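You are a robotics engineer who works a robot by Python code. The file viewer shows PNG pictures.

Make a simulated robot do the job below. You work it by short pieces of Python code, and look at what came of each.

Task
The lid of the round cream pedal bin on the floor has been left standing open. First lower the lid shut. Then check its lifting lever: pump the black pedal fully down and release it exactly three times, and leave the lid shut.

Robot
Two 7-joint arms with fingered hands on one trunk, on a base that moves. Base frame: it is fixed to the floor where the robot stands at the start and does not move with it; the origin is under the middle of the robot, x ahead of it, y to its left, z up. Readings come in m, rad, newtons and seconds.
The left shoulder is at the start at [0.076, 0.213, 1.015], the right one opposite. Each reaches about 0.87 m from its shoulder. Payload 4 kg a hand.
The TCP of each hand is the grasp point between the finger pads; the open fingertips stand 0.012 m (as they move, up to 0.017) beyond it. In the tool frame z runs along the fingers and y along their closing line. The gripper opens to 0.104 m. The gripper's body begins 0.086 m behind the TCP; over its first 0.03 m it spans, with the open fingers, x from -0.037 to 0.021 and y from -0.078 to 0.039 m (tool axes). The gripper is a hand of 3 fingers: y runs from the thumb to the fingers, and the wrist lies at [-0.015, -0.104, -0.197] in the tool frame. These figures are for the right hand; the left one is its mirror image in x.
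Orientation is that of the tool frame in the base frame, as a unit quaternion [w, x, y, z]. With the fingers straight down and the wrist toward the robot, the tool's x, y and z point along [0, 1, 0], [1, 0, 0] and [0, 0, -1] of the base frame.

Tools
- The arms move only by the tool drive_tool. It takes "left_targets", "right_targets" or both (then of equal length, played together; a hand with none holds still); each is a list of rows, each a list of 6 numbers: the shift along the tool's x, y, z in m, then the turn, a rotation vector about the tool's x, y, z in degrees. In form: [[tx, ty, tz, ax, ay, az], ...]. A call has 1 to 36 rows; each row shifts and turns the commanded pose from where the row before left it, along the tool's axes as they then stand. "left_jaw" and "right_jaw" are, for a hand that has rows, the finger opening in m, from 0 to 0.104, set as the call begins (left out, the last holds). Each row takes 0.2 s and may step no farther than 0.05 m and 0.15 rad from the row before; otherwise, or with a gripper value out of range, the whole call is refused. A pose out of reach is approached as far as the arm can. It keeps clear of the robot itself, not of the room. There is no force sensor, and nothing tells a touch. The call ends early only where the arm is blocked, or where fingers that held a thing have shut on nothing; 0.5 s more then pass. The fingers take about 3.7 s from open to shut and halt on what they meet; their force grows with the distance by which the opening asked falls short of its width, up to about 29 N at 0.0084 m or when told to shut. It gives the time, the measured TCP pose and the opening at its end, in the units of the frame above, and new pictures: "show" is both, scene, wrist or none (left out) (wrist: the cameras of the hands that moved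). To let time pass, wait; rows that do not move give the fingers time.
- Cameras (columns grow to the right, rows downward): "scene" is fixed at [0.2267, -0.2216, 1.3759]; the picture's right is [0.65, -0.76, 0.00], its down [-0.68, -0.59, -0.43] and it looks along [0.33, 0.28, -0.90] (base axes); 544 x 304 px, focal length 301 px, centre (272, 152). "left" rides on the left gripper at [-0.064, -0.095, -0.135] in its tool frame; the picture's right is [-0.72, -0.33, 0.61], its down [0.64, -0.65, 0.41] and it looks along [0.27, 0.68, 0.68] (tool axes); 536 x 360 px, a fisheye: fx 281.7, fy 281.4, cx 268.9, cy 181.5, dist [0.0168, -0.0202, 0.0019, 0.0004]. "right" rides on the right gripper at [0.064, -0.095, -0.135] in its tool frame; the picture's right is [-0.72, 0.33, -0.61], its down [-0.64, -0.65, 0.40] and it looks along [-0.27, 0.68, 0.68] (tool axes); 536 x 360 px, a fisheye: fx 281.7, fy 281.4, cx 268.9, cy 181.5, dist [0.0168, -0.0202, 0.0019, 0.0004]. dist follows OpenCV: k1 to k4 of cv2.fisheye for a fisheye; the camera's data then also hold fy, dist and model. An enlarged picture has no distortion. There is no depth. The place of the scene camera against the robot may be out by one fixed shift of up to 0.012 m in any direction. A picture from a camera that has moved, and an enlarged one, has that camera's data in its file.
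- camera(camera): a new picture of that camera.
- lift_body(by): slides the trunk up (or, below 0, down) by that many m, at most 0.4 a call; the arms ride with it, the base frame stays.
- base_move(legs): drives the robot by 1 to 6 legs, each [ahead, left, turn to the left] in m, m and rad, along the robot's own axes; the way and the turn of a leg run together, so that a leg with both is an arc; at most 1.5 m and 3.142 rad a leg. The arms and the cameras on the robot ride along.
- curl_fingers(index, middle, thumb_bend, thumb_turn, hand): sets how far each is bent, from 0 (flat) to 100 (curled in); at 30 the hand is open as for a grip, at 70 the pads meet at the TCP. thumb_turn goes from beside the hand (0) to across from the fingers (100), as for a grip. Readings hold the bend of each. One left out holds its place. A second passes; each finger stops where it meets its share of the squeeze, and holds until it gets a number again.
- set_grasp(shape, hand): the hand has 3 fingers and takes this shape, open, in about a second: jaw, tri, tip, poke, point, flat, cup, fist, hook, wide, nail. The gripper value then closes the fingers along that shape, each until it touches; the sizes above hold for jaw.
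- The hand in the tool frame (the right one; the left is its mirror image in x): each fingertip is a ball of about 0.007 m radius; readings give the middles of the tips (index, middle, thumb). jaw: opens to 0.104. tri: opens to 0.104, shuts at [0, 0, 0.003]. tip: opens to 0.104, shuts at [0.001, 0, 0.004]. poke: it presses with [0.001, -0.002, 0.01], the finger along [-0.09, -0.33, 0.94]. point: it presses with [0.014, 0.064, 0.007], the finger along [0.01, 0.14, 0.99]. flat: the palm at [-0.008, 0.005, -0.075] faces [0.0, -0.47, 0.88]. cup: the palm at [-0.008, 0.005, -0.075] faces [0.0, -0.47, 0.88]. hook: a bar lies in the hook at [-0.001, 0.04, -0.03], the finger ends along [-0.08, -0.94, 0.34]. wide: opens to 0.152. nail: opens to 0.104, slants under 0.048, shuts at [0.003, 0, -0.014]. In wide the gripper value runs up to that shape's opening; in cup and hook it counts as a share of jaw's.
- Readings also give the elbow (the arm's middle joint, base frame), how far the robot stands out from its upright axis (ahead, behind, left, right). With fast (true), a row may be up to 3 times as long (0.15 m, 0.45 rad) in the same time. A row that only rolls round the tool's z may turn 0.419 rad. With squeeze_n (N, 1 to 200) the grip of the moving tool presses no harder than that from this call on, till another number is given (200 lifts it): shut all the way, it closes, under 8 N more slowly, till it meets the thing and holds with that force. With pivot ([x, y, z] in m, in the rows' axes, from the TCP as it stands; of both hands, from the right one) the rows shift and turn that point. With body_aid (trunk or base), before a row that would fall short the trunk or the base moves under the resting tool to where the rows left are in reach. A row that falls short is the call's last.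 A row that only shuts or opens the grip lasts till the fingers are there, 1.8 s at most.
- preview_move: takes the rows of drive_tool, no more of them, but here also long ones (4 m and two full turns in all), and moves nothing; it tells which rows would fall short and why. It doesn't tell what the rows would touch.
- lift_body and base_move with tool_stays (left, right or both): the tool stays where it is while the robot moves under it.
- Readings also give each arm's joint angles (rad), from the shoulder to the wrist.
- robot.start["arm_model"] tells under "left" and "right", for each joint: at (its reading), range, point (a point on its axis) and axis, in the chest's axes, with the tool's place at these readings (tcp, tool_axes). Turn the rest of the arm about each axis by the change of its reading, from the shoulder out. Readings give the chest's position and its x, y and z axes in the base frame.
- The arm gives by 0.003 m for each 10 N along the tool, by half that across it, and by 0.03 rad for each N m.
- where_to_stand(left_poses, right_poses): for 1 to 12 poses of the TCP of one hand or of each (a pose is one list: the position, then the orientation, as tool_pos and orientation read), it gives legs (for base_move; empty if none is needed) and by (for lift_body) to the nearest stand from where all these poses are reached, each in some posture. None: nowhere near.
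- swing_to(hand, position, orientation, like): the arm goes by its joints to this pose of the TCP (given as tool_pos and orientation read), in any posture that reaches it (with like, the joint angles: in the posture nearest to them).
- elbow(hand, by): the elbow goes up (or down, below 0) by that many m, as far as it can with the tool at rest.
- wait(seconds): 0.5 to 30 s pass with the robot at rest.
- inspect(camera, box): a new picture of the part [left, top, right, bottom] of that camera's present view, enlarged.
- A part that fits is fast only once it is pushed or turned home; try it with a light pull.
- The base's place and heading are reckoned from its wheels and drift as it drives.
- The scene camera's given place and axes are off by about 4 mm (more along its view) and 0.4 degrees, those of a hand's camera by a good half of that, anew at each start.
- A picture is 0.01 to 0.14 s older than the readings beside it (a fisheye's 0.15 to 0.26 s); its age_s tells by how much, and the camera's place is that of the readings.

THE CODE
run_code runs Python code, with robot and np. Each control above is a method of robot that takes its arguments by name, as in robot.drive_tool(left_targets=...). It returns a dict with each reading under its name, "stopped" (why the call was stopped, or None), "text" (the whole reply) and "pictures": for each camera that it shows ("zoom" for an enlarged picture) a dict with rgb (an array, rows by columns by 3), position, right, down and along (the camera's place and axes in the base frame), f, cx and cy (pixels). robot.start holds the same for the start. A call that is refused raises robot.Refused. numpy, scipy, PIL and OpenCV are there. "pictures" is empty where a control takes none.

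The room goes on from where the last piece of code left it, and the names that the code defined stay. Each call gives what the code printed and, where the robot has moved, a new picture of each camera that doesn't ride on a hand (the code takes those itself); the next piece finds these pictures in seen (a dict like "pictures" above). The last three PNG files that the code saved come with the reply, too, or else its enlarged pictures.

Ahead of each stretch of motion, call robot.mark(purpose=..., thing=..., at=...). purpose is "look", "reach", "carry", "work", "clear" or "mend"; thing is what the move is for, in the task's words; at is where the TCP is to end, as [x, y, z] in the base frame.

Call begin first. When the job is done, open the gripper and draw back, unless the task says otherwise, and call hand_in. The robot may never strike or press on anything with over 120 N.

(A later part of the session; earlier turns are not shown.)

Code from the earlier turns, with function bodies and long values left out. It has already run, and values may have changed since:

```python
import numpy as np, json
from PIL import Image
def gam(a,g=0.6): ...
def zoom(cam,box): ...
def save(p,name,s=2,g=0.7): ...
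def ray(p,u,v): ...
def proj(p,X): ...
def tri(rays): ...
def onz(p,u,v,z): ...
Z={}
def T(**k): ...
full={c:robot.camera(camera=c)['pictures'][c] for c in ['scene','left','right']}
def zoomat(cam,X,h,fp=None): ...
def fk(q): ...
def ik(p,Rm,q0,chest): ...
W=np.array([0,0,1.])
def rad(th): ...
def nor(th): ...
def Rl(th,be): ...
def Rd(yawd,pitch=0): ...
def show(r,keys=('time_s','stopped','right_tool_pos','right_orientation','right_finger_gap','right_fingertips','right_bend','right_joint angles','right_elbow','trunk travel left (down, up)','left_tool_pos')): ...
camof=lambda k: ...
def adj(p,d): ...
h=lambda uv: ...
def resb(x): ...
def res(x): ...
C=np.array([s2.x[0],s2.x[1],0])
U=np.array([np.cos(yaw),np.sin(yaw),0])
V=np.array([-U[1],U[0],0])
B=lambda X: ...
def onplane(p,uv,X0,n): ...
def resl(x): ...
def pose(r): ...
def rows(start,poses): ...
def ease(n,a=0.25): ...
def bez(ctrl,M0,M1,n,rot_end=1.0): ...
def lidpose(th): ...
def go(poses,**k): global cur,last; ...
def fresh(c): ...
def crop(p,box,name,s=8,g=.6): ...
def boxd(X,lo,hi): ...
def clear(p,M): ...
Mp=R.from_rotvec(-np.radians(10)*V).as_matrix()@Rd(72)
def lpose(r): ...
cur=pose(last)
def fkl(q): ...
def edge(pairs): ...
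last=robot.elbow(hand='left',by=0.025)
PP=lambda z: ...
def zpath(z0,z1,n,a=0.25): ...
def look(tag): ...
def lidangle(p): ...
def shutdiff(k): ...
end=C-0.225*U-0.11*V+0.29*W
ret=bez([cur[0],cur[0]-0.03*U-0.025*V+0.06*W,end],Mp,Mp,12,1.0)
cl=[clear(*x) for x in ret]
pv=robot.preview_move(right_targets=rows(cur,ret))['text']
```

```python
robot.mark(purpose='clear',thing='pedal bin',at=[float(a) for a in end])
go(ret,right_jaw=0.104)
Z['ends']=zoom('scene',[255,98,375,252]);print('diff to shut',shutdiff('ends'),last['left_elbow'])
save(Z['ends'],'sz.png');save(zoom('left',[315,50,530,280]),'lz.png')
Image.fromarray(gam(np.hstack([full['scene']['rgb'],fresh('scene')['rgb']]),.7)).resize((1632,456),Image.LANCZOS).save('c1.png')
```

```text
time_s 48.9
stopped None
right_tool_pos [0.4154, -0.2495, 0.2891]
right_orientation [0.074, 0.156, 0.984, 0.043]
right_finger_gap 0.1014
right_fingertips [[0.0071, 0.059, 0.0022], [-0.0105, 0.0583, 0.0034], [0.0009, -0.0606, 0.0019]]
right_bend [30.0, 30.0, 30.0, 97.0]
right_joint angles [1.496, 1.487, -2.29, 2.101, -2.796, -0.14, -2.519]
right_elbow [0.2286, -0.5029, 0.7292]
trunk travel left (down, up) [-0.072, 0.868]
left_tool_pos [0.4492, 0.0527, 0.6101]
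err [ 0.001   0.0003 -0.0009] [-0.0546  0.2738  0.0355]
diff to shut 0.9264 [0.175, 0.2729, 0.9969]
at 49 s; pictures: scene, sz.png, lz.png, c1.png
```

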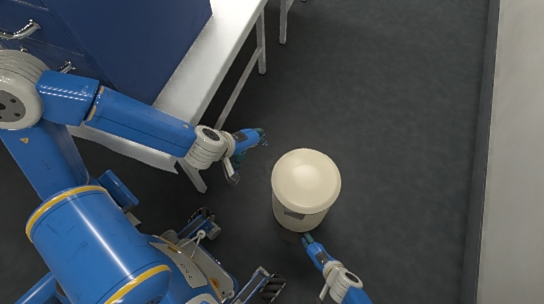

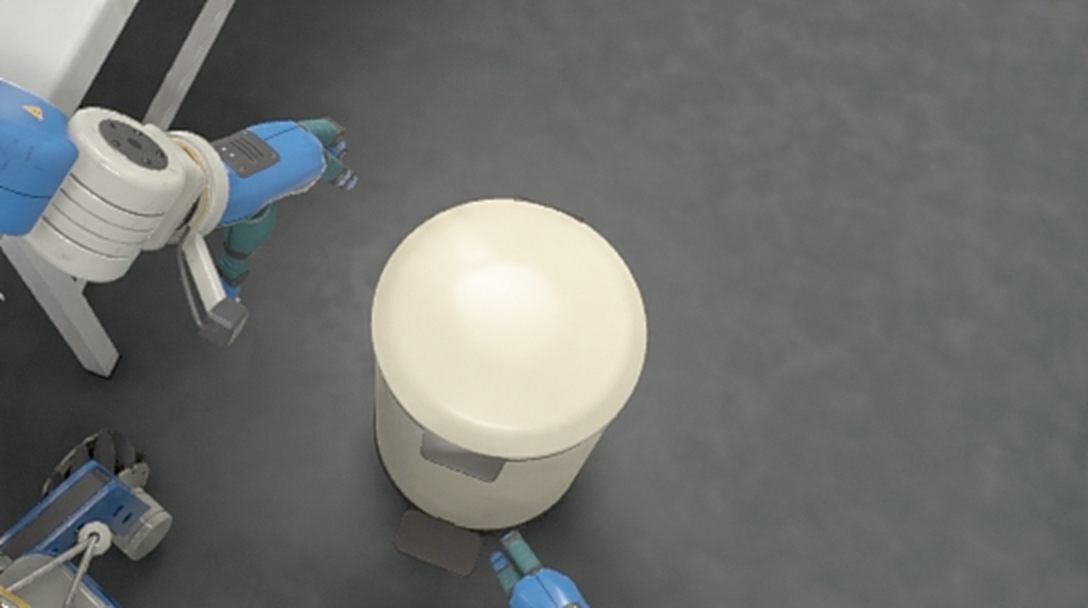

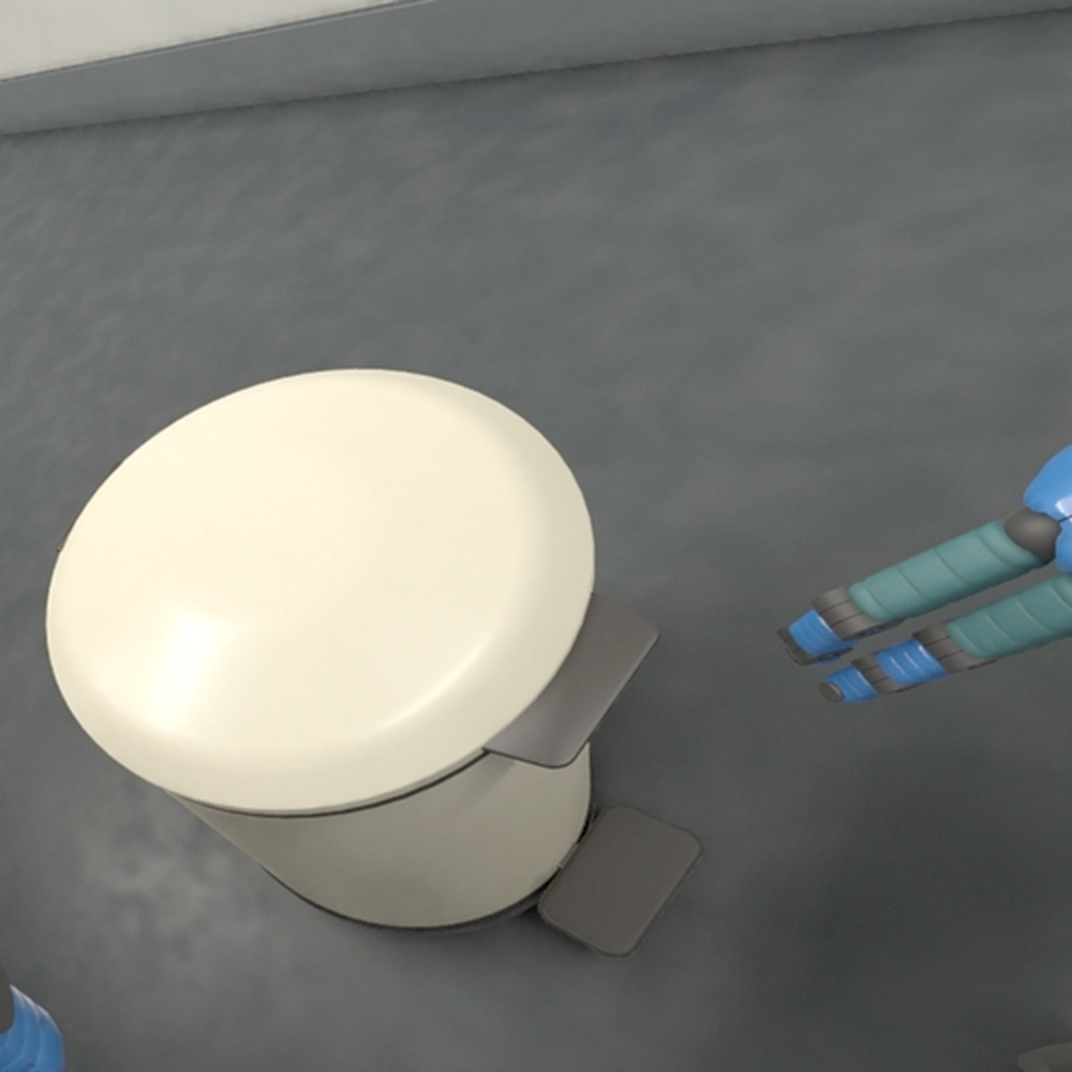

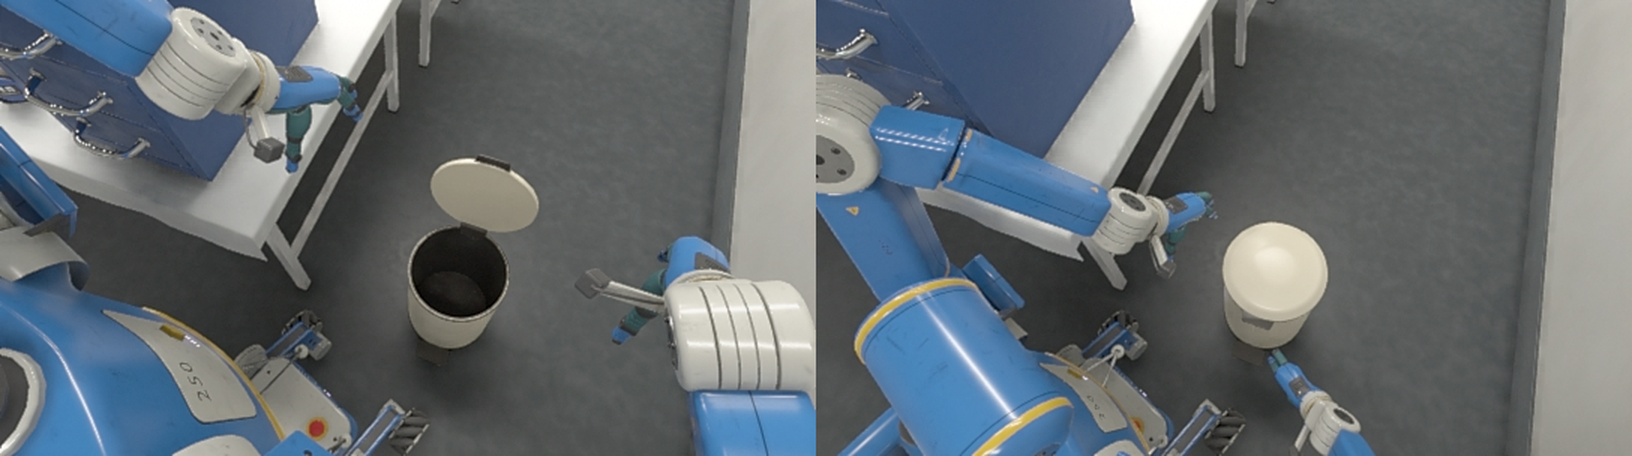

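Request:
hand_in()

```text
Handed in.
```

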